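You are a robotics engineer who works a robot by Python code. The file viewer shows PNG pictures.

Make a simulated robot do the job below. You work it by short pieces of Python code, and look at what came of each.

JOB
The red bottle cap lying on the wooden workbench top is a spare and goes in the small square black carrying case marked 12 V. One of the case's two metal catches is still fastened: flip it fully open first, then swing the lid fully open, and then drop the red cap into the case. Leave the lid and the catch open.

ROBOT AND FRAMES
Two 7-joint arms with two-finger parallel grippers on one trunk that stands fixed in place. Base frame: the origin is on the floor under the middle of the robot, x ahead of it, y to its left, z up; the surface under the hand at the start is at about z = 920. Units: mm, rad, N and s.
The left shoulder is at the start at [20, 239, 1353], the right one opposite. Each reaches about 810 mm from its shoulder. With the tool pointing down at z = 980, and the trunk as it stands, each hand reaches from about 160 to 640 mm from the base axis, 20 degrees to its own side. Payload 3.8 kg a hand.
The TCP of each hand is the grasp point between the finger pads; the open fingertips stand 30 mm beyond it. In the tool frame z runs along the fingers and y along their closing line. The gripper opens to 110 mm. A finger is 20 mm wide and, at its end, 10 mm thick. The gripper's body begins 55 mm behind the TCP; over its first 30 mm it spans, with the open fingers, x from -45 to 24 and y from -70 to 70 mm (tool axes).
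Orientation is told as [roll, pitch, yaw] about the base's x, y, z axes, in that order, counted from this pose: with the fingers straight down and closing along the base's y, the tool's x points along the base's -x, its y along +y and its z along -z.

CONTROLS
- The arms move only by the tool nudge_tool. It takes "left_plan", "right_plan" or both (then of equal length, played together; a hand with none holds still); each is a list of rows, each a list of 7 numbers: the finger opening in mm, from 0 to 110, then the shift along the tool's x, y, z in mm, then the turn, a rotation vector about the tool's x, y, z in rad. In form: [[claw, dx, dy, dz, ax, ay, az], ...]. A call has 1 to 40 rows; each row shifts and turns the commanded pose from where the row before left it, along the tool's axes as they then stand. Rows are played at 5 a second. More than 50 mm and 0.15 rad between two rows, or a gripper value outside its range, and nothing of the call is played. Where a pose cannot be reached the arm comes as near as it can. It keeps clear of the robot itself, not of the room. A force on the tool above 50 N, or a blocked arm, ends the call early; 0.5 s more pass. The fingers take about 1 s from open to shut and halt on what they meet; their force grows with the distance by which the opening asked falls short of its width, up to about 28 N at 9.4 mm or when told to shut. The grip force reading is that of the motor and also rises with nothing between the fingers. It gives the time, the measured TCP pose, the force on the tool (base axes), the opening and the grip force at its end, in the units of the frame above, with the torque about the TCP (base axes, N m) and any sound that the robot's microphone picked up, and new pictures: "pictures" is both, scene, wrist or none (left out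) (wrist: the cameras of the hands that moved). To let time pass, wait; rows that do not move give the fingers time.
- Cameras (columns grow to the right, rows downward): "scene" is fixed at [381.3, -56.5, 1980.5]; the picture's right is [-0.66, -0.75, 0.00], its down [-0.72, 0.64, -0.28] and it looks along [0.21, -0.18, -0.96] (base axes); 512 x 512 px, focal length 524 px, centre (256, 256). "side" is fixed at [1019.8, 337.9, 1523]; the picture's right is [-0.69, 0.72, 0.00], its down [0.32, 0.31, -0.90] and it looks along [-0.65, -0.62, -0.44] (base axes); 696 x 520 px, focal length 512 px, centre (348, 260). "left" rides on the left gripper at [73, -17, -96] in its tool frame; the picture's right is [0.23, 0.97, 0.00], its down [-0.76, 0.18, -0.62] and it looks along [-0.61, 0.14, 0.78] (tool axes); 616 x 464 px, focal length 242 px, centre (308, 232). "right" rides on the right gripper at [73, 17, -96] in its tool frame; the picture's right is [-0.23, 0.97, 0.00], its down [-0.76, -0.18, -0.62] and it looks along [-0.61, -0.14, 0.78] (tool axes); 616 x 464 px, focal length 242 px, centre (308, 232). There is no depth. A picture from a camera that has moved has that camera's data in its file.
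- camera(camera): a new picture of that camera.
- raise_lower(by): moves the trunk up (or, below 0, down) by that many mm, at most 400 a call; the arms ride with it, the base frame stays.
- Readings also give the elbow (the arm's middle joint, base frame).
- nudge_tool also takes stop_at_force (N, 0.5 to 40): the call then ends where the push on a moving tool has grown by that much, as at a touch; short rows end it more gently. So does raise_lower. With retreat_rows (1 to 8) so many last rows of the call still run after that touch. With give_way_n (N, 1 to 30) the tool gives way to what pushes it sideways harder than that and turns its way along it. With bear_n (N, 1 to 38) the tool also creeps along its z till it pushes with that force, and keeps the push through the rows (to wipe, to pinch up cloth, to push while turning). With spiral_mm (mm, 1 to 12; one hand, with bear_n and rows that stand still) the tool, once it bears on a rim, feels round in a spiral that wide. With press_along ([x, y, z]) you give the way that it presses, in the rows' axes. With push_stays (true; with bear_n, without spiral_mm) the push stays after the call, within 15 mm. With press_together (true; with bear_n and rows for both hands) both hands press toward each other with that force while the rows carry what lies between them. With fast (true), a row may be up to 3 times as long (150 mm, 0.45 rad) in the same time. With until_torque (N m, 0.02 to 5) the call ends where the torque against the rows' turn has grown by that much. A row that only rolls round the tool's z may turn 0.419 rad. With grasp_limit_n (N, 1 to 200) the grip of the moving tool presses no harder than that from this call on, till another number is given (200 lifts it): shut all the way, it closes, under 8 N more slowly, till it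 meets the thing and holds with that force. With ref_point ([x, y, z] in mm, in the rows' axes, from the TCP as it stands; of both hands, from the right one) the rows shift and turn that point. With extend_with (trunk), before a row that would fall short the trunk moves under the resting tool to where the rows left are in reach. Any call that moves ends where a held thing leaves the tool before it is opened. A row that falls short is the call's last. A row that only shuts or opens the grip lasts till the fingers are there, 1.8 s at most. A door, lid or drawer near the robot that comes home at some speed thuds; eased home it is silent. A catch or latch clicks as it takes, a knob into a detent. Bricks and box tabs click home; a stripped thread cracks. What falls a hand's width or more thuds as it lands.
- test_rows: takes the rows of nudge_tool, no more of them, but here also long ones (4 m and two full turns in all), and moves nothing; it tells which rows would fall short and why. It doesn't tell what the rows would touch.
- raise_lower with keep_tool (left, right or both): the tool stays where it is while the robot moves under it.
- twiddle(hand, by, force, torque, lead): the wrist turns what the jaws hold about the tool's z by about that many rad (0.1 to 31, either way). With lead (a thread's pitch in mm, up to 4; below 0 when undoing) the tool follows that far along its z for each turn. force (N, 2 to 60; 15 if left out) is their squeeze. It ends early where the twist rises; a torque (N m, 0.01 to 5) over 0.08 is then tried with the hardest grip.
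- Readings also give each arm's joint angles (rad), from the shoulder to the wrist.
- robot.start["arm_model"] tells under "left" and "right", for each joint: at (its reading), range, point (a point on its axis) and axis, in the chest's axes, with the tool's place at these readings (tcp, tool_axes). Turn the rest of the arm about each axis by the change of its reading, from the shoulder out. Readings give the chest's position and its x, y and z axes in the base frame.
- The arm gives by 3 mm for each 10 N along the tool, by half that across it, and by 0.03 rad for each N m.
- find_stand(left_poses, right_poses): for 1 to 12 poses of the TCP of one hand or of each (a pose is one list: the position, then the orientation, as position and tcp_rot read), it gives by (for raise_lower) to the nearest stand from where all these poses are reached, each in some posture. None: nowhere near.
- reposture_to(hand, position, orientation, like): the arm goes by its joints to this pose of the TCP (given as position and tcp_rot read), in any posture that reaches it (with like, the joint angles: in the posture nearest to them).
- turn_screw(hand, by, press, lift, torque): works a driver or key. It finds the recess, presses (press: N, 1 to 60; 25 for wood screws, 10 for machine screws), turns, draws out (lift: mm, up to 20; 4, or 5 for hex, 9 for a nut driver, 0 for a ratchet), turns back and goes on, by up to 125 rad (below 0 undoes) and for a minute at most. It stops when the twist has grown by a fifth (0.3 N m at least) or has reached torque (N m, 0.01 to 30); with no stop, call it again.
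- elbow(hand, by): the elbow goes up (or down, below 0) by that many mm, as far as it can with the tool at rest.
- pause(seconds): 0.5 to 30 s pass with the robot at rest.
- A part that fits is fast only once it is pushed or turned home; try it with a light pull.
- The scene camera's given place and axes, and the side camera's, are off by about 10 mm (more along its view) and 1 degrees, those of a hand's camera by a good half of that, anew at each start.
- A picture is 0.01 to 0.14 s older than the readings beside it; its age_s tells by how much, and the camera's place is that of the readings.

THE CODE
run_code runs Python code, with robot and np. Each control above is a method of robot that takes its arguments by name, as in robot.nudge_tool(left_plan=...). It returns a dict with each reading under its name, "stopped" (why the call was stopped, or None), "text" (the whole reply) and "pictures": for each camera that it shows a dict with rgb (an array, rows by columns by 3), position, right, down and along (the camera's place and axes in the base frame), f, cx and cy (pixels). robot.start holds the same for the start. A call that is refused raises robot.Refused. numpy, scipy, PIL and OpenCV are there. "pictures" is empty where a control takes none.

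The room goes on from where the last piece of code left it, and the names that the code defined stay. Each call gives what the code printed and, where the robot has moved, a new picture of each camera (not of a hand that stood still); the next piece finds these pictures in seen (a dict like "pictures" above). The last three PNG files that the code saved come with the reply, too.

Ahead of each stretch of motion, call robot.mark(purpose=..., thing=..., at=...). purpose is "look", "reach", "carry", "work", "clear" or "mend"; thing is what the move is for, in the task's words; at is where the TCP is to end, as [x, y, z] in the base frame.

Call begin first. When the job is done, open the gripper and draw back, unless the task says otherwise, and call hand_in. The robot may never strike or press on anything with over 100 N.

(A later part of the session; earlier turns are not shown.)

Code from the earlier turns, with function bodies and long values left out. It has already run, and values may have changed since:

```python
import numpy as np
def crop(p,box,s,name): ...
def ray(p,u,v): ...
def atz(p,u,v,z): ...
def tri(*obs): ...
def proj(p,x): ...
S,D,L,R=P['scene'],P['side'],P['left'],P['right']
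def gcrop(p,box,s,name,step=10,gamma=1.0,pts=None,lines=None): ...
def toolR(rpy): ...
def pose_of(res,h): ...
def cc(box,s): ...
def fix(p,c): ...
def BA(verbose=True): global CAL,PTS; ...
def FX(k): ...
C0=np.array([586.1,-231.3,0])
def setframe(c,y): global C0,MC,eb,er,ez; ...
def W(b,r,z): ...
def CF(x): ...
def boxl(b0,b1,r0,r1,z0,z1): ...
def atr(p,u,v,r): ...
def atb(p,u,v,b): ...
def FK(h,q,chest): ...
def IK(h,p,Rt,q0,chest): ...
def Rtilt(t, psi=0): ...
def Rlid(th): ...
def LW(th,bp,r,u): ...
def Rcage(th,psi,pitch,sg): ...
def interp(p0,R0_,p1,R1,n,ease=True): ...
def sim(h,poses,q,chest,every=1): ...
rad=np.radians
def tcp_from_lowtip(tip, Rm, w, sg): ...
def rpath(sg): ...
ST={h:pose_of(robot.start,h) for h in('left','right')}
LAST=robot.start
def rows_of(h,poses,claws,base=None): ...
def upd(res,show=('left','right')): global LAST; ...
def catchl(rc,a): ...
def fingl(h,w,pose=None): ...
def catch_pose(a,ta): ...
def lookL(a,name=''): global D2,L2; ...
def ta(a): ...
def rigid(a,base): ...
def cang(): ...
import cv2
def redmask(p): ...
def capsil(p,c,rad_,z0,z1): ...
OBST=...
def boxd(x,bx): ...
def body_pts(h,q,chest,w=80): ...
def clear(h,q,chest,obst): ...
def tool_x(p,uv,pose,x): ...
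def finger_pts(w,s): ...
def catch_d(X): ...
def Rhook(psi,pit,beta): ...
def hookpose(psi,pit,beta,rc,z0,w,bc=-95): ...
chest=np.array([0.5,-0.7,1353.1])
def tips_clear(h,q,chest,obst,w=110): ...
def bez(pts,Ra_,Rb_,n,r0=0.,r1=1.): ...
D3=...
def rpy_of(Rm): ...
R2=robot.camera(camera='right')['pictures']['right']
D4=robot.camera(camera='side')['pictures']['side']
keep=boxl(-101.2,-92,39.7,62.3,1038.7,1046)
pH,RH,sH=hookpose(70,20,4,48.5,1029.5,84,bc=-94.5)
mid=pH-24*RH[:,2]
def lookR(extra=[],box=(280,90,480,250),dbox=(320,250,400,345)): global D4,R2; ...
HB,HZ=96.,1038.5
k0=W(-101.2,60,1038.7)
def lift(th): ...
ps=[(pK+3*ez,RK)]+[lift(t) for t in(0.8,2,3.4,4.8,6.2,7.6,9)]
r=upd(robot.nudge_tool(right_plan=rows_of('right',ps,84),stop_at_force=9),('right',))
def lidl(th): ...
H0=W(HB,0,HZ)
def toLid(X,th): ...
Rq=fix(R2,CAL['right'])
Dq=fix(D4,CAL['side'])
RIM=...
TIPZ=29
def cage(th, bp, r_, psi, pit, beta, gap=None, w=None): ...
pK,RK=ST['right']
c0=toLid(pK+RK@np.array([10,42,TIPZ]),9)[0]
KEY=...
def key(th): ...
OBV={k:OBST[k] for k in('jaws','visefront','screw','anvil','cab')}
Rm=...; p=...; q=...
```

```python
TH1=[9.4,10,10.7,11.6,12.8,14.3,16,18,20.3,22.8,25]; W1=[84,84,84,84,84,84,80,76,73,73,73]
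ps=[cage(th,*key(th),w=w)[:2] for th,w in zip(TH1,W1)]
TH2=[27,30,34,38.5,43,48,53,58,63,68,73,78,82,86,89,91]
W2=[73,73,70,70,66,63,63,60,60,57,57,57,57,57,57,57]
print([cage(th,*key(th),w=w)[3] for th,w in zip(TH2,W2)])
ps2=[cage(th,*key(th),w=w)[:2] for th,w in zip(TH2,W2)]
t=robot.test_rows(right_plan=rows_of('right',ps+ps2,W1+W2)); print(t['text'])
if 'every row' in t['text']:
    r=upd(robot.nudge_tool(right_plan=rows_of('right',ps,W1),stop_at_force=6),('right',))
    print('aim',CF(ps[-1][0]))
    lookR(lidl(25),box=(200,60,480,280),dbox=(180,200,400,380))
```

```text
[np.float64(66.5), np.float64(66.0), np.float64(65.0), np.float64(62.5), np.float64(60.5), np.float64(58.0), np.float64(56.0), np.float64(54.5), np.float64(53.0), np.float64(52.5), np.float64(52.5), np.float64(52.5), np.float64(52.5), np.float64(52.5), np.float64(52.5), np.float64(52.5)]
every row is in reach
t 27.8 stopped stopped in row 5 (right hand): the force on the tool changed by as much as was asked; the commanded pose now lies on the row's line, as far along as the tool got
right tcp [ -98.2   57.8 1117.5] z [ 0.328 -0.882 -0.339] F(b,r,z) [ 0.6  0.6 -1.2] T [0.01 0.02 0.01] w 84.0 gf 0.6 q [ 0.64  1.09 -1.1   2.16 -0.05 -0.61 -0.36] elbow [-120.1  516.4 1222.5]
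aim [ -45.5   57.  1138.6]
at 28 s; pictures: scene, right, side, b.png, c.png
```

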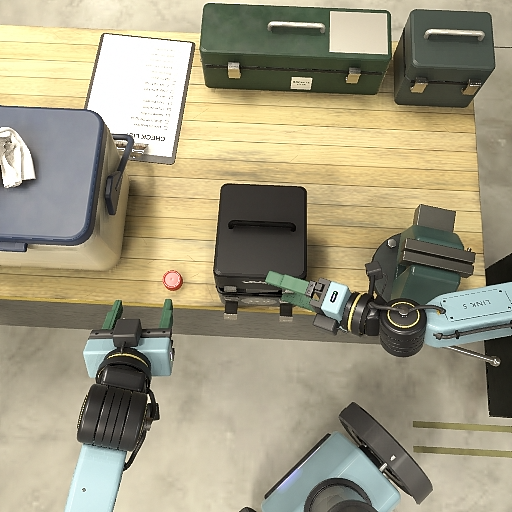

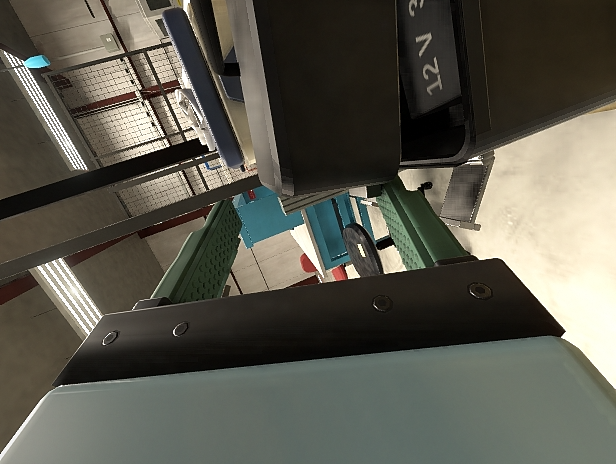

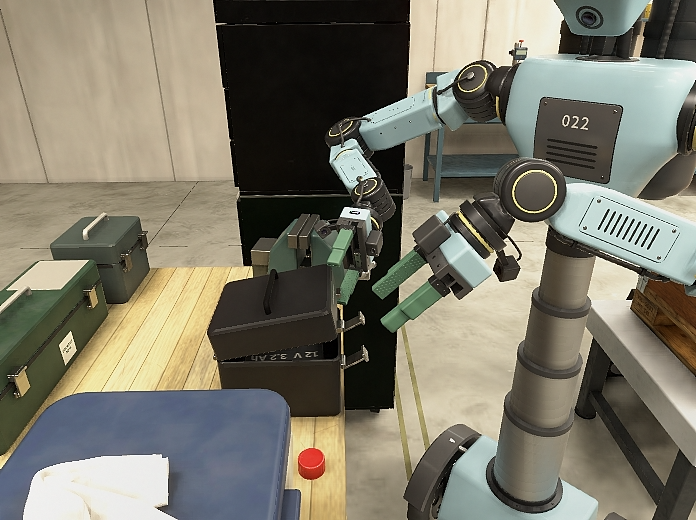

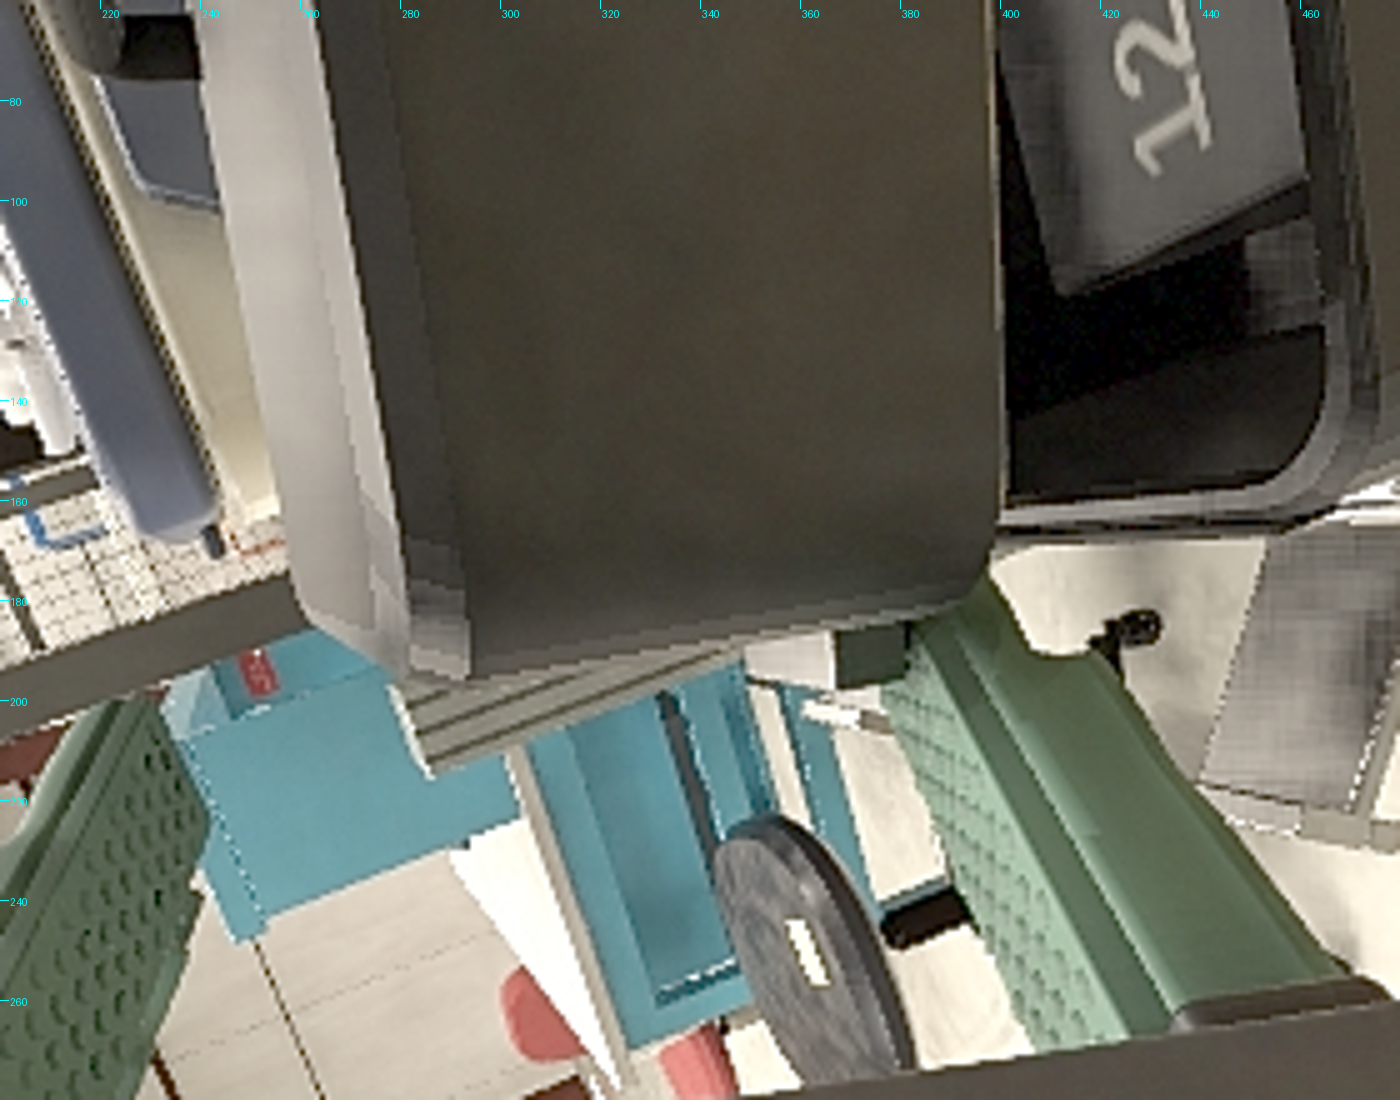

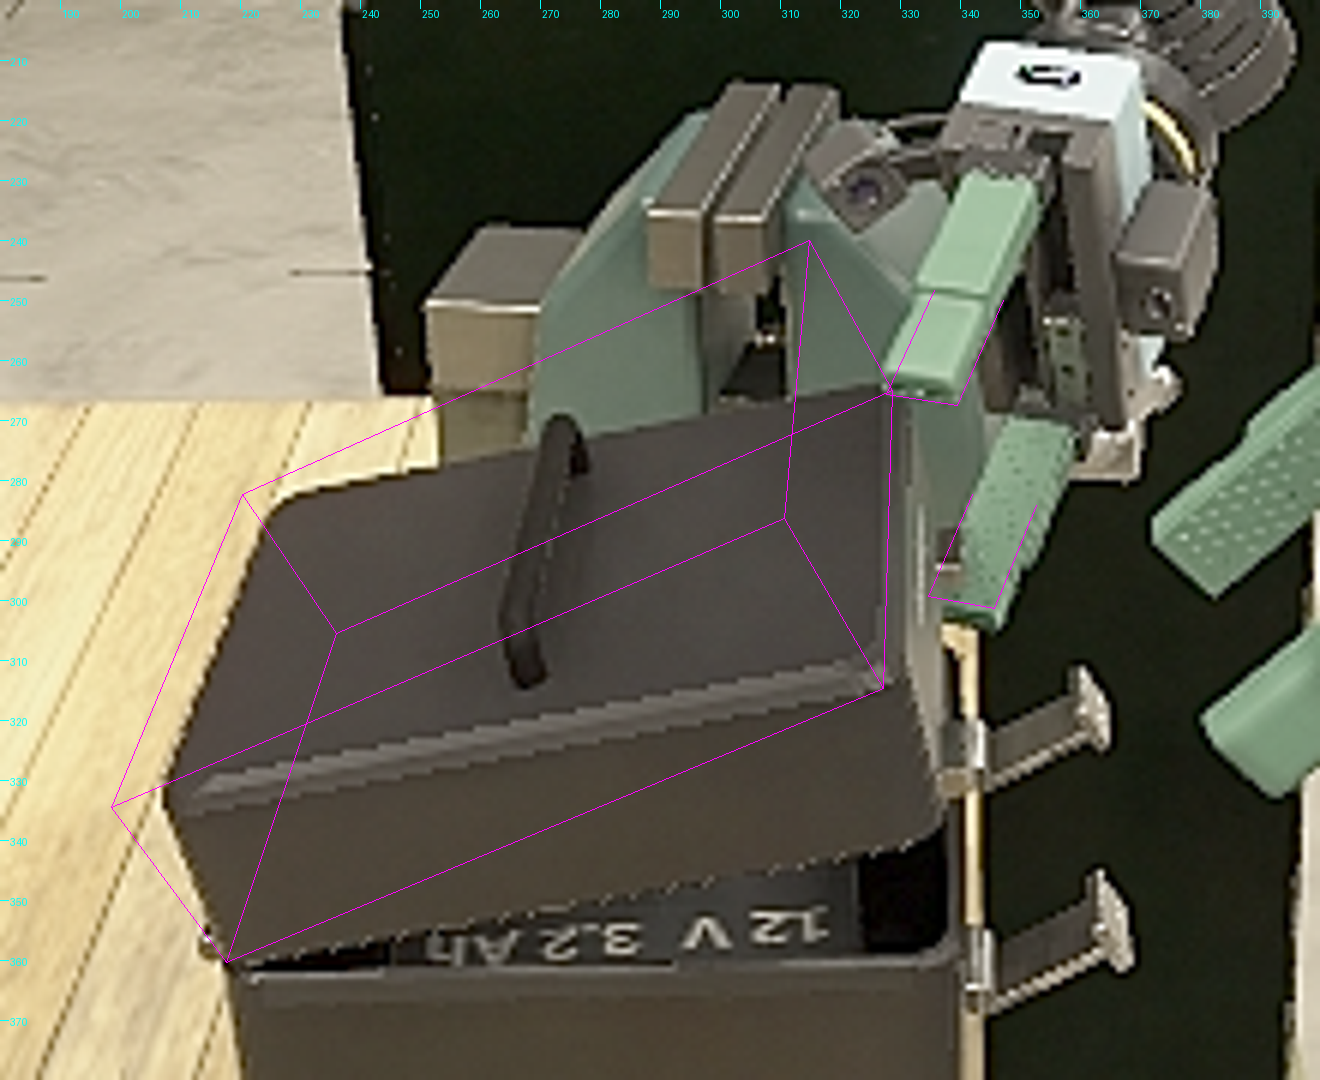

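```python
def shift(a,b,box,m=5):
    g=lambda p:cv2.cvtColor(np.asarray(p['rgb']).astype(np.uint8),cv2.COLOR_RGB2GRAY).astype(np.float32)
    A=g(a)[box[1]:box[3],box[0]:box[2]]; B=g(b)[box[1]-m:box[3]+m,box[0]-m:box[2]+m]
    A=cv2.resize(A,None,fx=5,fy=5,interpolation=cv2.INTER_CUBIC);B=cv2.resize(B,None,fx=5,fy=5,interpolation=cv2.INTER_CUBIC)
    res=cv2.matchTemplate(B,A,cv2.TM_CCOEFF_NORMED); _,mx,_,loc=cv2.minMaxLoc(res); return np.array(loc)/5-m,round(mx,2)
print('left catch',shift(D3,D4,(350,342,374,372)),'right catch',shift(D3,D4,(352,309,370,334)),'bottom corner',shift(D3,D4,(325,400,342,420)))
pK,RK=ST['right']
DB=1.0
H0=W(HB+DB,0,HZ)
def lidl(th):
    return [(H0+Rlid(rad(th))@(a-W(HB,0,HZ)),H0+Rlid(rad(th))@(b-W(HB,0,HZ))) for a,b in boxl(-92,93,-78,80,1038.5,1091)]
for th in(10.5,11): print(th,toLid(pK+RK@np.array([10,42,TIPZ]),th).round(1))
c0=toLid(pK+RK@np.array([10,42,TIPZ]),10.7)[0]
KEY=np.array([[10.7,c0[0],c0[1],70,20,11.5],[18,c0[0]-0.5,48.5,70,12,9],[26,c0[0],48,70,3,7],[34,-168,45,71,3,7],[42,-156,43,74,3,5],[52,-152,42,78,2,2],[65,-151,42,82,0,0],[85,-151,42,85,0,0],[125,-151,42,85,0,0]])
q=np.array(LAST['right_joint angles'])
for th in(10.7,12,14,16,18,20,23,26,30,34,38,42,47,52,58,65,75,85,95,105,110):
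    p,Rm,w,wmin,u=cage(th,*key(th),gap=5,w=84 if th<20 else None)
    q,e,ea=IK('right',p,Rm,q,chest)
    print(th,CF(p),'w',w,wmin,'u',round(u,1),q.round(2),round(e,1),clear('right',q,chest,OBV),CF(FK('right',q,chest)[2][3]))
print(CF(pK))
```

```text
left catch (array([-0.6,  0. ]), 0.93) right catch (array([-0.8,  0. ]), 0.94) bottom corner (array([-0.4,  0. ]), 0.99)
10.5 [[-183.5   49.1   -3.8]]
11 [[-183.5   49.1   -5.4]]
10.7 [ -98.5   57.8 1118. ] w 84 59.5 u -3.8 [ 0.64  1.09 -1.1   2.18 -0.06 -0.62 -0.37] 0.0 (45, 'jaws') [-120.1  519.  1223.2]
12 [ -96.7   58.8 1122.5] w 84 58.5 u -3.5 [ 0.63  1.1  -1.08  2.18 -0.06 -0.59 -0.34] 0.0 (44, 'jaws') [-120.7  522.1 1224.6]
14 [ -93.8   60.4 1129.3] w 84 55.0 u -3.0 [ 0.61  1.11 -1.05  2.18 -0.07 -0.56 -0.29] 0.0 (43, 'jaws') [-121.9  526.6 1226.3]
16 [ -90.6   62.  1136. ] w 84 51.5 u -2.6 [ 0.59  1.12 -1.02  2.17 -0.08 -0.52 -0.24] 0.0 (41, 'jaws') [-123.2  530.7 1227.3]
18 [ -87.2   63.5 1142.4] w 84 48.0 u -2.1 [ 0.57  1.13 -0.98  2.17 -0.09 -0.49 -0.19] 0.0 (40, 'jaws') [-124.8  534.4 1227.7]
20 [ -87.6   67.7 1133.2] w 51.5 46.5 u -1.5 [ 0.47  1.12 -0.92  2.16 -0.18 -0.45 -0.11] 0.0 (29, 'jaws') [-132.7  539.9 1217.2]
23 [ -82.7   69.3 1141.3] w 49.5 44.5 u -0.7 [ 0.42  1.11 -0.85  2.15 -0.21 -0.42 -0.04] 0.0 (27, 'jaws') [-136.9  543.8 1213.2]
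26 [ -77.5   70.6 1149.1] w 48.0 43.0 u -0.1 [ 0.37  1.1  -0.77  2.15 -0.24 -0.4   0.03] 0.0 (26, 'jaws') [-141.5  546.6 1207.7]
30 [ -60.6   69.  1161.4] w 58.0 53.0 u -0.4 [ 0.47  1.14 -0.82  2.11 -0.1  -0.35  0.04] 0.0 (33, 'jaws') [-131.4  545.  1225.1]
34 [ -44.8   67.7 1168.1] w 59.0 54.0 u -0.4 [ 0.56  1.17 -0.88  2.06  0.02 -0.29  0.04] 0.0 (37, 'jaws') [-124.   542.8 1238.9]
38 [ -29.4   67.1 1174. ] w 60.5 55.5 u -0.7 [ 0.68  1.2  -0.98  2.    0.15 -0.2   0.05] 0.0 (39, 'jaws') [-116.7  540.8 1255. ]
42 [ -14.4   66.6 1177.6] w 60.0 55.0 u -1.1 [ 0.83  1.22 -1.12  1.93  0.27 -0.1   0.07] 0.0 (40, 'jaws') [-109.6  537.  1271.5]
47 [6.0000e-01 6.6900e+01 1.1842e+03] w 59.5 54.5 u -1.1 [ 1.02  1.24 -1.32  1.86  0.34  0.02  0.16] 0.0 (42, 'jaws') [-102.7  532.2 1290.5]
52 [  15.9   67.3 1189.2] w 59.0 54.0 u -1.0 [ 1.17  1.23 -1.48  1.77  0.34  0.14  0.31] 0.0 (46, 'jaws') [ -97.6  525.8 1303.4]
58 [  32.8   68.2 1195.3] w 58.0 53.0 u -0.6 [ 1.26  1.22 -1.57  1.69  0.34  0.24  0.46] 0.0 (51, 'jaws') [ -94.   519.3 1310.6]
65 [  53.4   69.3 1200.1] w 57.5 52.5 u -0.0 [ 1.31  1.19 -1.62  1.58  0.35  0.36  0.6 ] 0.0 (58, 'jaws') [ -90.3  510.2 1313.7]
75 [  82.3   69.7 1204.6] w 57.5 52.5 u -0.0 [ 1.39  1.14 -1.71  1.42  0.34  0.5   0.84] 0.0 (71, 'jaws') [ -84.1  492.5 1319.2]
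85 [ 111.4   70.  1203.9] w 57.5 52.5 u -0.0 [ 1.41  1.07 -1.76  1.23  0.36  0.65  1.03] 0.0 (76, 'anvil') [ -78.7  469.7 1318.3]
95 [ 139.9   70.  1198.9] w 57.5 52.5 u -0.0 [ 1.42  0.97 -1.81  1.01  0.36  0.8   1.24] 0.0 (76, 'anvil') [ -74.5  440.6 1315.3]
105 [ 167.1   70.  1189. ] w 57.5 52.5 u -0.0 [ 1.39  0.84 -1.85  0.7   0.38  0.98  1.46] 0.0 (77, 'anvil') [ -74.5  399.1 1302.2]
110 [ 179.9   70.  1182.3] w 57.5 52.5 u -0.0 [ 1.35  0.73 -1.85  0.45  0.4   1.12  1.59] 0.0 (78, 'anvil') [ -79.9  364.3 1287. ]
[ -98.2   57.8 1117.5]
at 28 s; pictures: none, as the robot has not moved
```

```python
TH1=[11.7,13.5,15.5,17.5,19.5,21.7,24,26,27.7,29.4,31,32.7,34.5,36.3,38,40,42]; W1=[84]*12+[80,76,72,68,64]
ps=[cage(th,*key(th),w=w)[:2] for th,w in zip(TH1,W1)]
t=robot.test_rows(right_plan=rows_of('right',ps,W1)); print(t['text'])
if 'every row' in t['text']:
    r=upd(robot.nudge_tool(right_plan=rows_of('right',ps,W1),stop_at_force=6),('right',))
    print('aim',CF(ps[-1][0]))
    lookR(lidl(42),box=(200,60,480,280),dbox=(170,170,400,380))
```

```text
every row is in reach
t 33.0 stopped None
right tcp [ -12.3   64.5 1179.8] z [ 0.188 -0.96  -0.208] F(b,r,z) [-0.6 -0.6 -0.6] T [ 0.02 -0.02 -0.03] w 63.8 gf 0.2 q [ 0.85  1.22 -1.13  1.92  0.34 -0.09  0.  ] elbow [-109.5  537.9 1272.9]
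aim [ -13.2   66.5 1179.1]
at 33 s; pictures: scene, right, side, b.png, c.png
```

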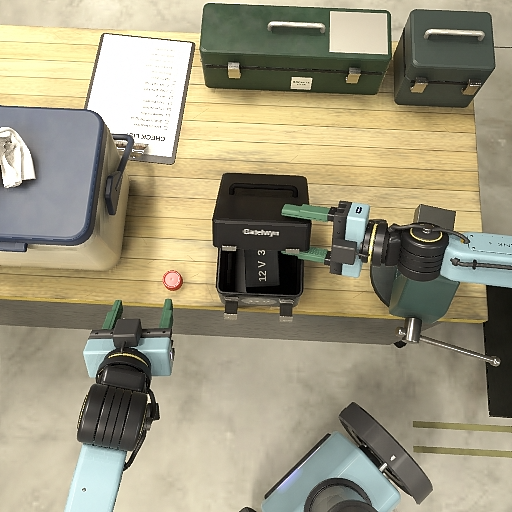

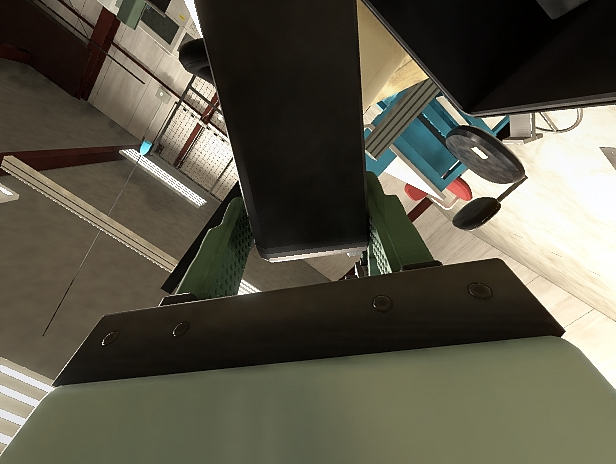

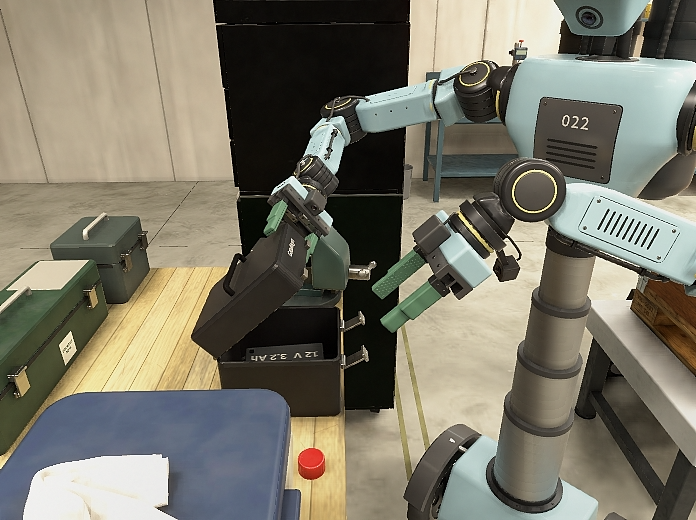

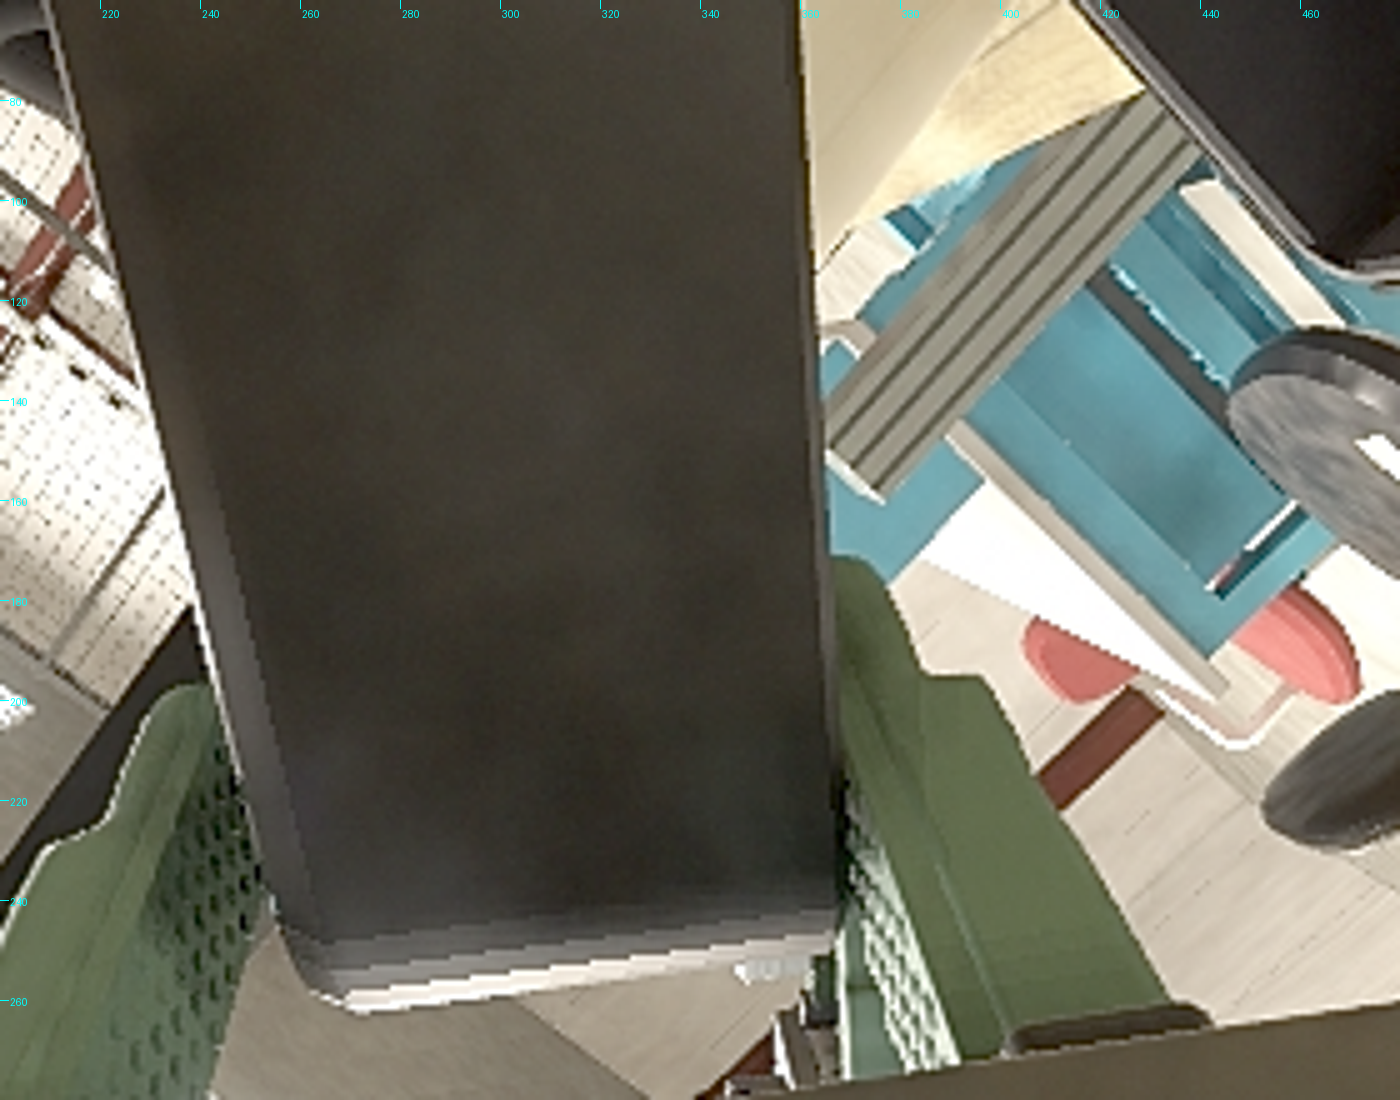

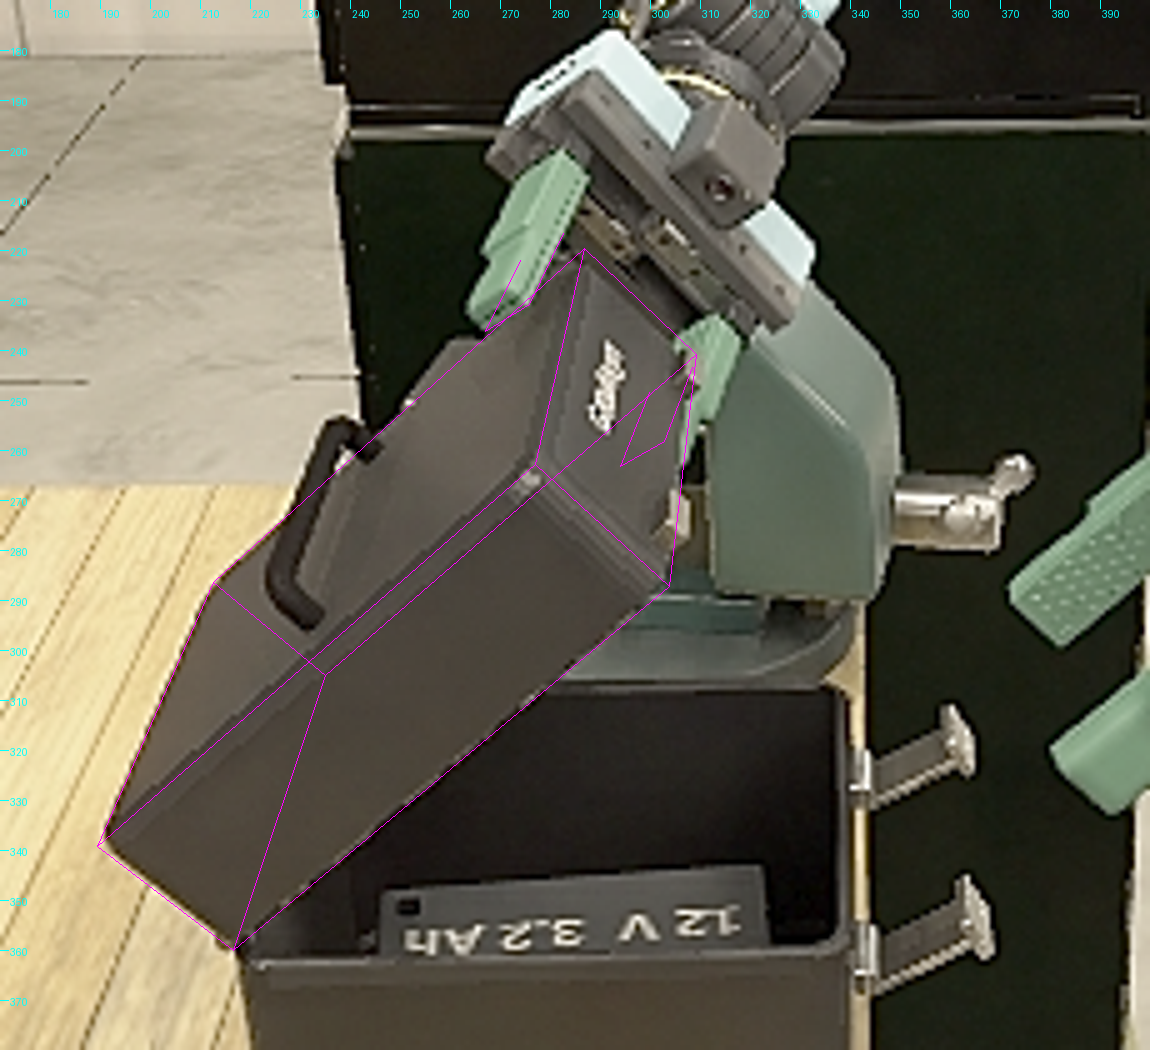

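```python
TH2=[44,47.5,52,57,62,67,72,77,81,84,86]; W2=[64,64,64,61,61,58,58,58,58,58,58]
ps=[cage(th,*key(th),w=w)[:2] for th,w in zip(TH2,W2)]
TH3=list(np.arange(87.5,108.1,1.5))
ps3=[cage(th,*key(th),w=58)[:2] for th in TH3]
t=robot.test_rows(right_plan=rows_of('right',ps+ps3,W2+[58]*len(ps3))); print(t['text'])
def lid_angle_tool():
    p,Rm=ST['right']; w=LAST['right_width']; x=p+Rm@np.array([0,w/2,-9]); v=MC.T@(x-H0); return np.degrees(np.arctan2(v[2],-v[0]))
if 'every row' in t['text']:
    r=upd(robot.nudge_tool(right_plan=rows_of('right',ps,W2)),('right',))
    print('aim',CF(ps[-1][0]),lid_angle_tool())
    if r['stopped'] is None:
        r=upd(robot.nudge_tool(right_plan=rows_of('right',ps3,58),stop_at_force=3),('right',))
    a=lid_angle_tool(); print('inner pad angle',a)
    lookR(lidl(a),box=(200,60,480,280),dbox=(90,130,400,430))
```

```text
every row is in reach
t 35.6 stopped None
right tcp [ 114.8   69.4 1201. ] z [ 0.004 -0.996 -0.091] F(b,r,z) [ 0.6 -0.1 -0.3] T [-0.    0.03 -0.04] w 57.9 gf 0.7 q [ 1.49  1.04 -1.9   1.19  0.47  0.7   0.99] elbow [ -74.6  462.  1330.9]
aim [ 114.5   70.  1203.6] 86.04634887261629
t 39.3 stopped stopped in row 14 (right hand): the force on the tool changed by as much as was asked; the commanded pose now lies on the row's line, as far along as the tool got
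right tcp [ 171.9   67.8 1187.2] z [-0.029 -0.997 -0.076] F(b,r,z) [-0.6  0.8  0.2] T [-0.    0.04 -0.01] w 57.9 gf 0.2 q [ 1.4   0.78 -1.97  0.59  0.5   1.06  1.47] elbow [ -75.1  380.7 1304.2]
inner pad angle 106.73798480453787
at 39 s; pictures: scene, right, side, b.png, c.png
```

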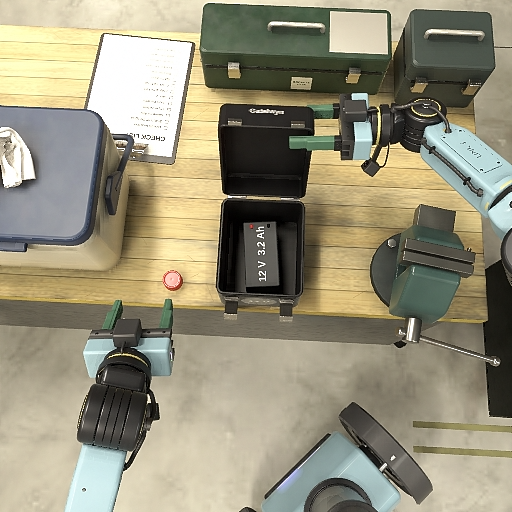

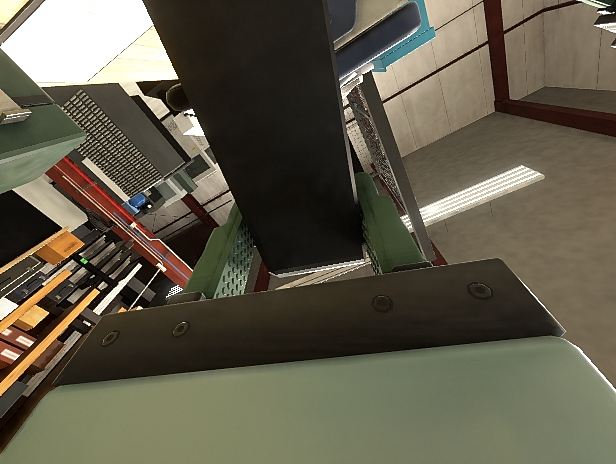

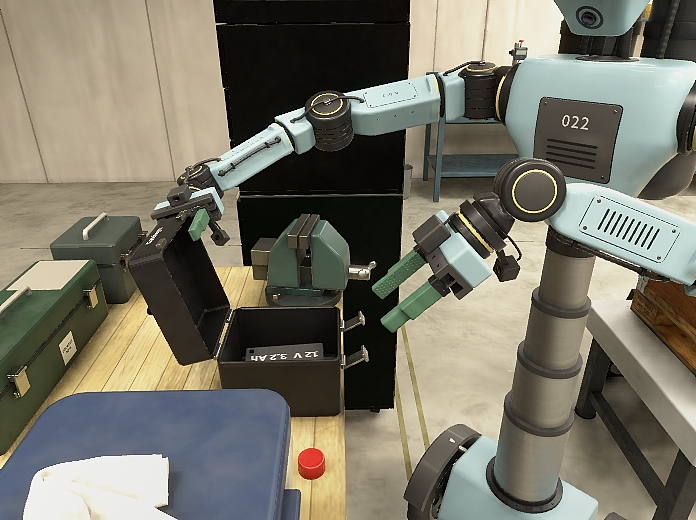

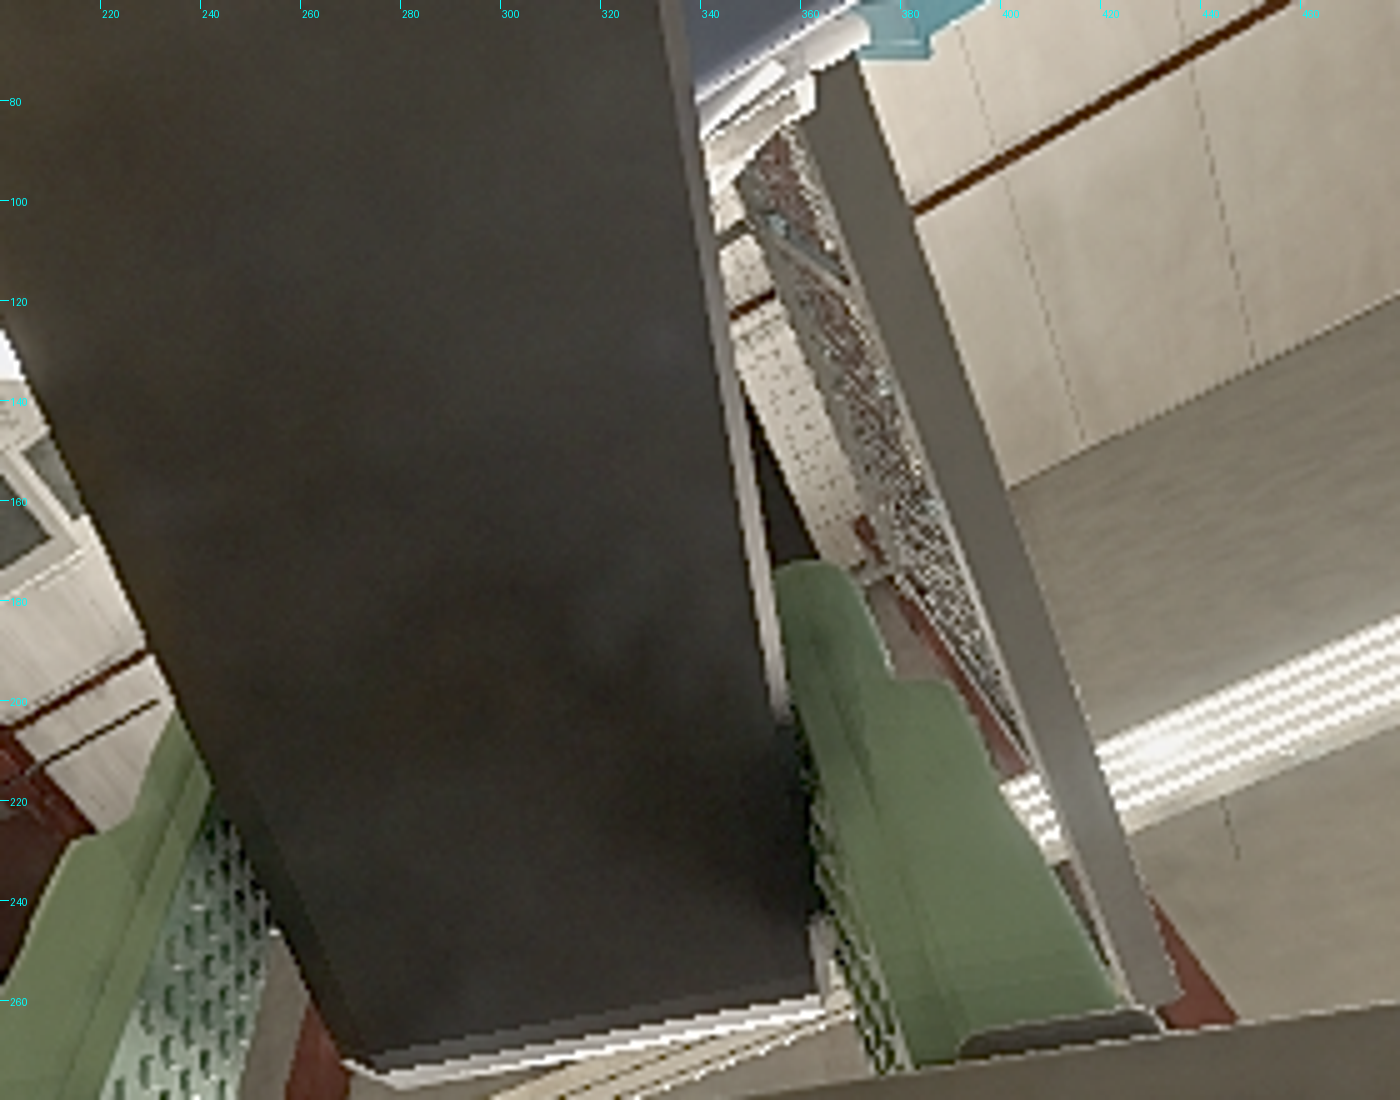

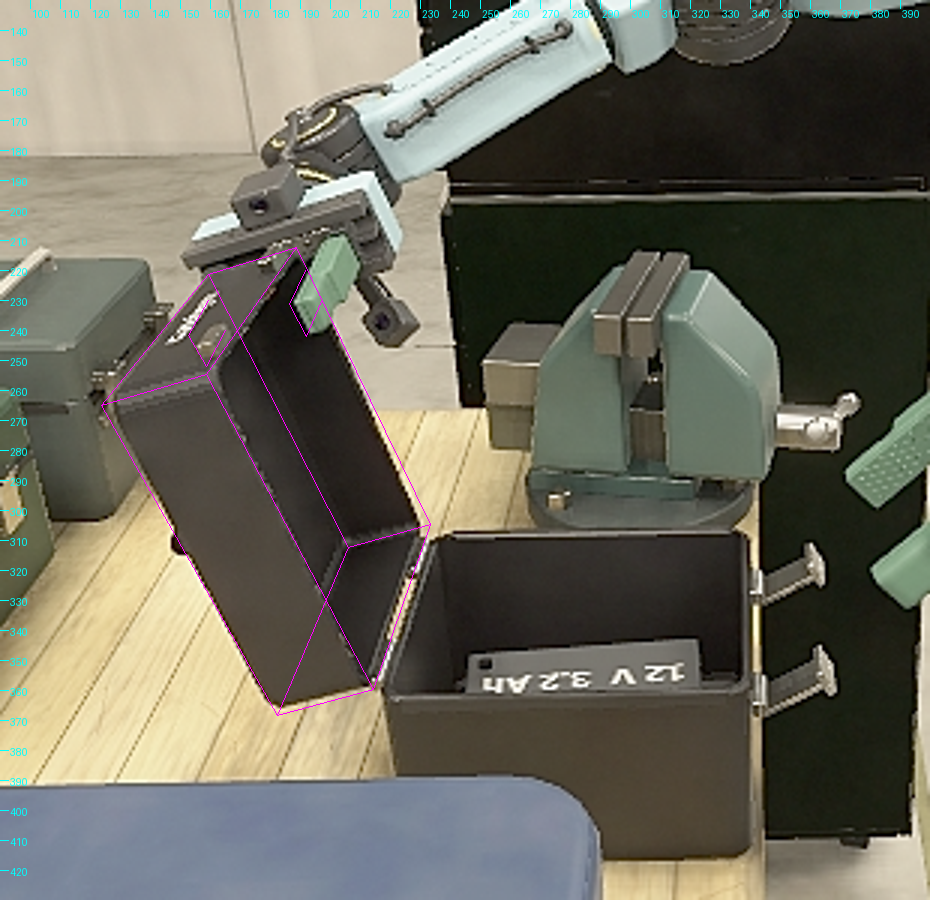

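```python
print('left catch',shift(D3,D4,(350,342,374,372)),'right catch',shift(D3,D4,(352,309,370,334)),'bottom corner',shift(D3,D4,(325,400,342,420)))
S5=robot.camera(camera='scene')['pictures']['scene']
print('scene catch',shift(S,S5,(276,302,296,326)))
gcrop(fix(S5,CAL['scene']),(200,90,330,330),6,'a.png',10,0.5)
gcrop(fix(D4,CAL['side']),(110,200,250,380),7,'b.png',10,0.5)
gcrop(fix(D4,CAL['side']),(200,290,380,425),7,'c.png',10,0.5)
print(LAST['text'])
```

```text
left catch (array([-0.8,  0. ]), 0.92) right catch (array([-0.8,  0. ]), 0.95) bottom corner (array([-0.8,  0.2]), 0.99)
scene catch (array([ 0.2, -1. ]), 0.87)
clock: 39.3
left_position: [589.9, 8.3, 1206.9]
left_tcp_rot: [-0.006, -0.831, -0.708]
left_wrist_force: [0.5, -0.1, 0.3]
left_torque: [0.0, 0.02, -0.01]
left_width: 65.9
left_gripper_force: 0.1
left_joint angles: [1.168, 0.36, -1.047, 1.546, -2.227, 1.114, -2.819]
left_elbow: [314.2, 328.0, 1247.2]
right_position: [659.7, -400.8, 1187.2]
right_tcp_rot: [1.311, -1.27, -0.508]
right_wrist_force: [-1.0, -0.2, 0.2]
right_torque: [-0.03, -0.03, -0.01]
right_width: 57.9
right_gripper_force: 0.2
right_joint angles: [1.403, 0.782, -1.969, 0.593, 0.504, 1.063, 1.47]
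right_elbow: [263.8, -447.4, 1304.2]
right joints allow a turn about the tool's z of: [1.571, -4.712]
trunk travel left (down, up): [-452.0, 118.0]
chest position: [-0.1, 0.2, 1354.3]
chest axes: [[1.0, 0.0, 0.0001], [0.0, 1.0, -0.0001], [-0.0001, 0.0001, 1.0]]
stopped in row 14 (right hand): the force on the tool changed by as much as was asked; the commanded pose now lies on the row's line, as far along as the tool got
at 39 s; pictures: a.png, b.png, c.png
```

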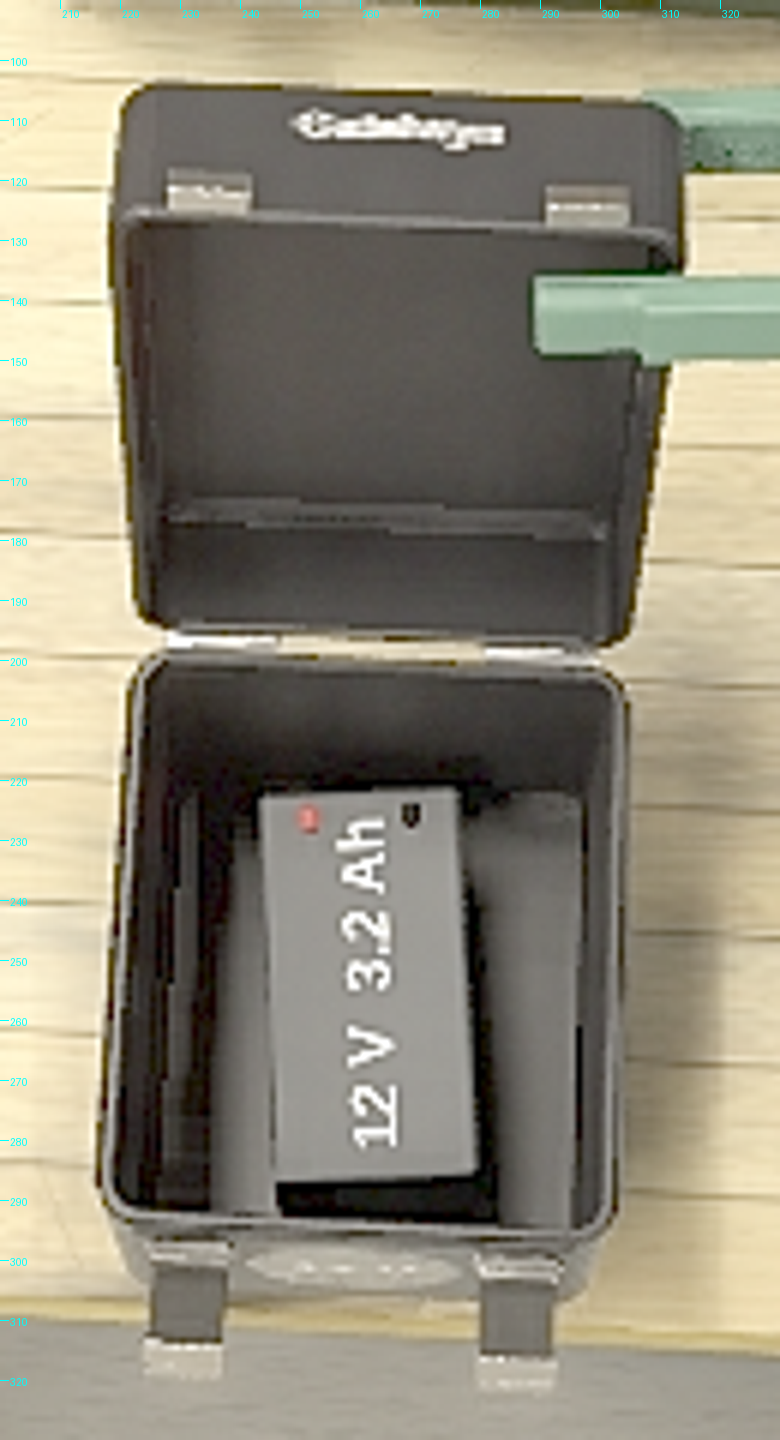

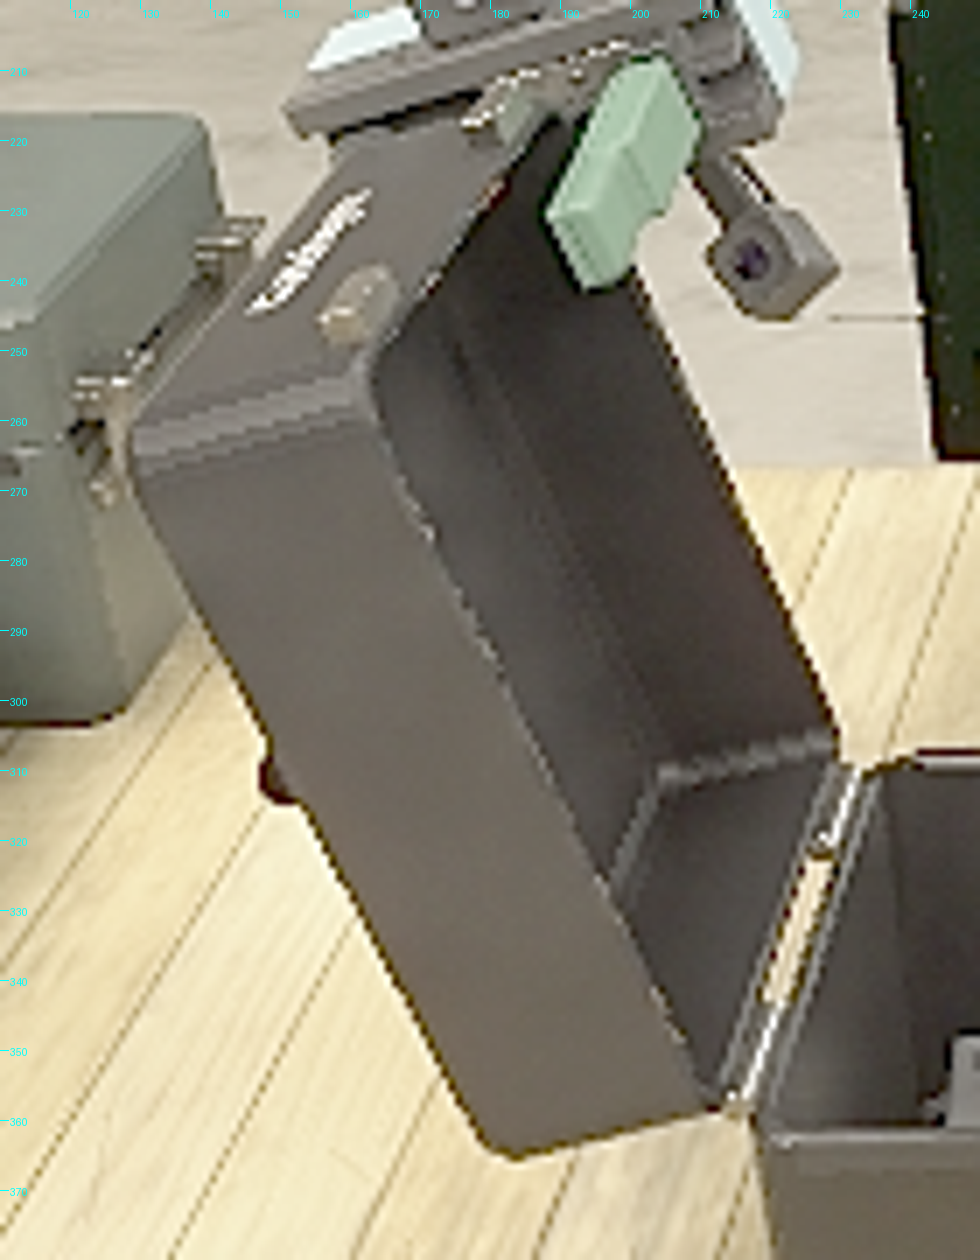

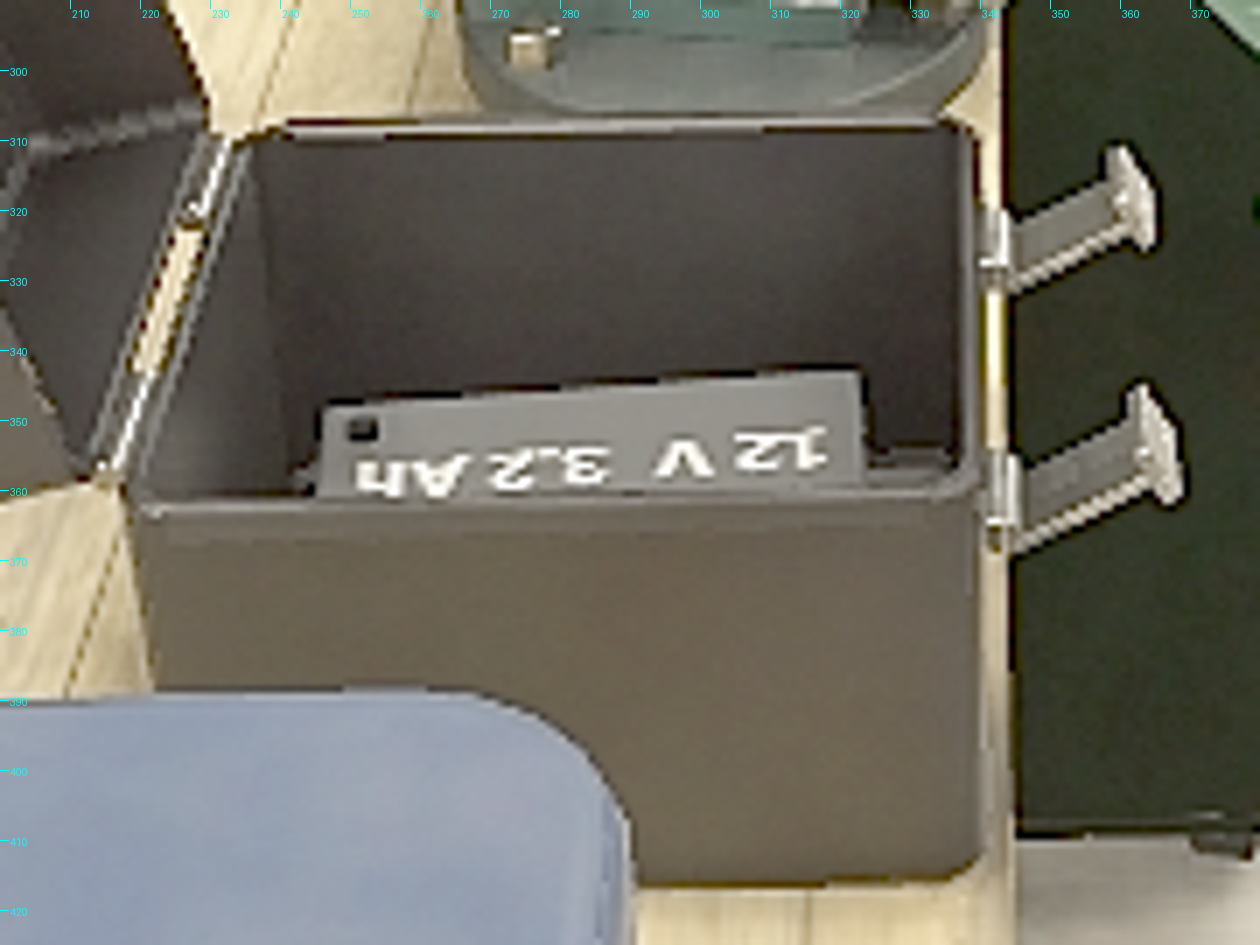

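```python
Dq=fix(D4,CAL['side']); Sq=fix(S5,CAL['scene'])
e1=cc((110,200),7); e2=cc((200,290),7); e3=cc((200,90),6)
for a,b in(((378,415),(690,1065)),((135,495),(478,1135))):
    A=atr(Dq,*e1(*a),-77);B=atr(Dq,*e1(*b),-77); d=A-B; print(A,B,np.degrees(np.arctan2(d[2],-d[0])))
for n,s_,d_ in(('BR',(459,790),(322,408)),('FR',(479,1170),(859,369))):
    x,e=tri((Sq,*e3(*s_)),(Dq,*e2(*d_))); print(n,CF(x),e); zb=x[2]
print([CF(atz(Sq,*e3(*s_),zb)).tolist() for s_ in((277,1181),(260,797))])
print('inner rim',[CF(atz(Sq,*e3(*s_),1038)).tolist() for s_ in((118,1100),(607,1100),(350,1213),(350,668))])
print('floor',[CF(atz(Sq,*e3(*s_),928)).tolist() for s_ in((578,1000),(530,793),(210,1000))])
```

```text
[ 145.8  -77.  1211.1] [ 105.4  -77.  1054.8] 104.49246524320348
[ 196.1  -77.  1194.5] [ 153.4  -77.  1037.3] 105.19650569325867
BR [ 72.5  28.9 983.1] [0.5, 0.5]
FR [-59.5  40.3 984.4] [1.4, 1.4]
[[-65.0, -24.7, 984.4], [65.8, -37.5, 984.4]]
inner rim [[-53.3, -73.3, 1038.0], [-46.0, 77.4, 1038.0], [-85.2, -0.1, 1038.0], [92.3, -8.7, 1038.0]]
floor [[16.1, 74.3, 928.0], [91.2, 55.2, 928.0], [9.9, -53.3, 928.0]]
at 39 s; pictures: none, as the robot has not moved
```

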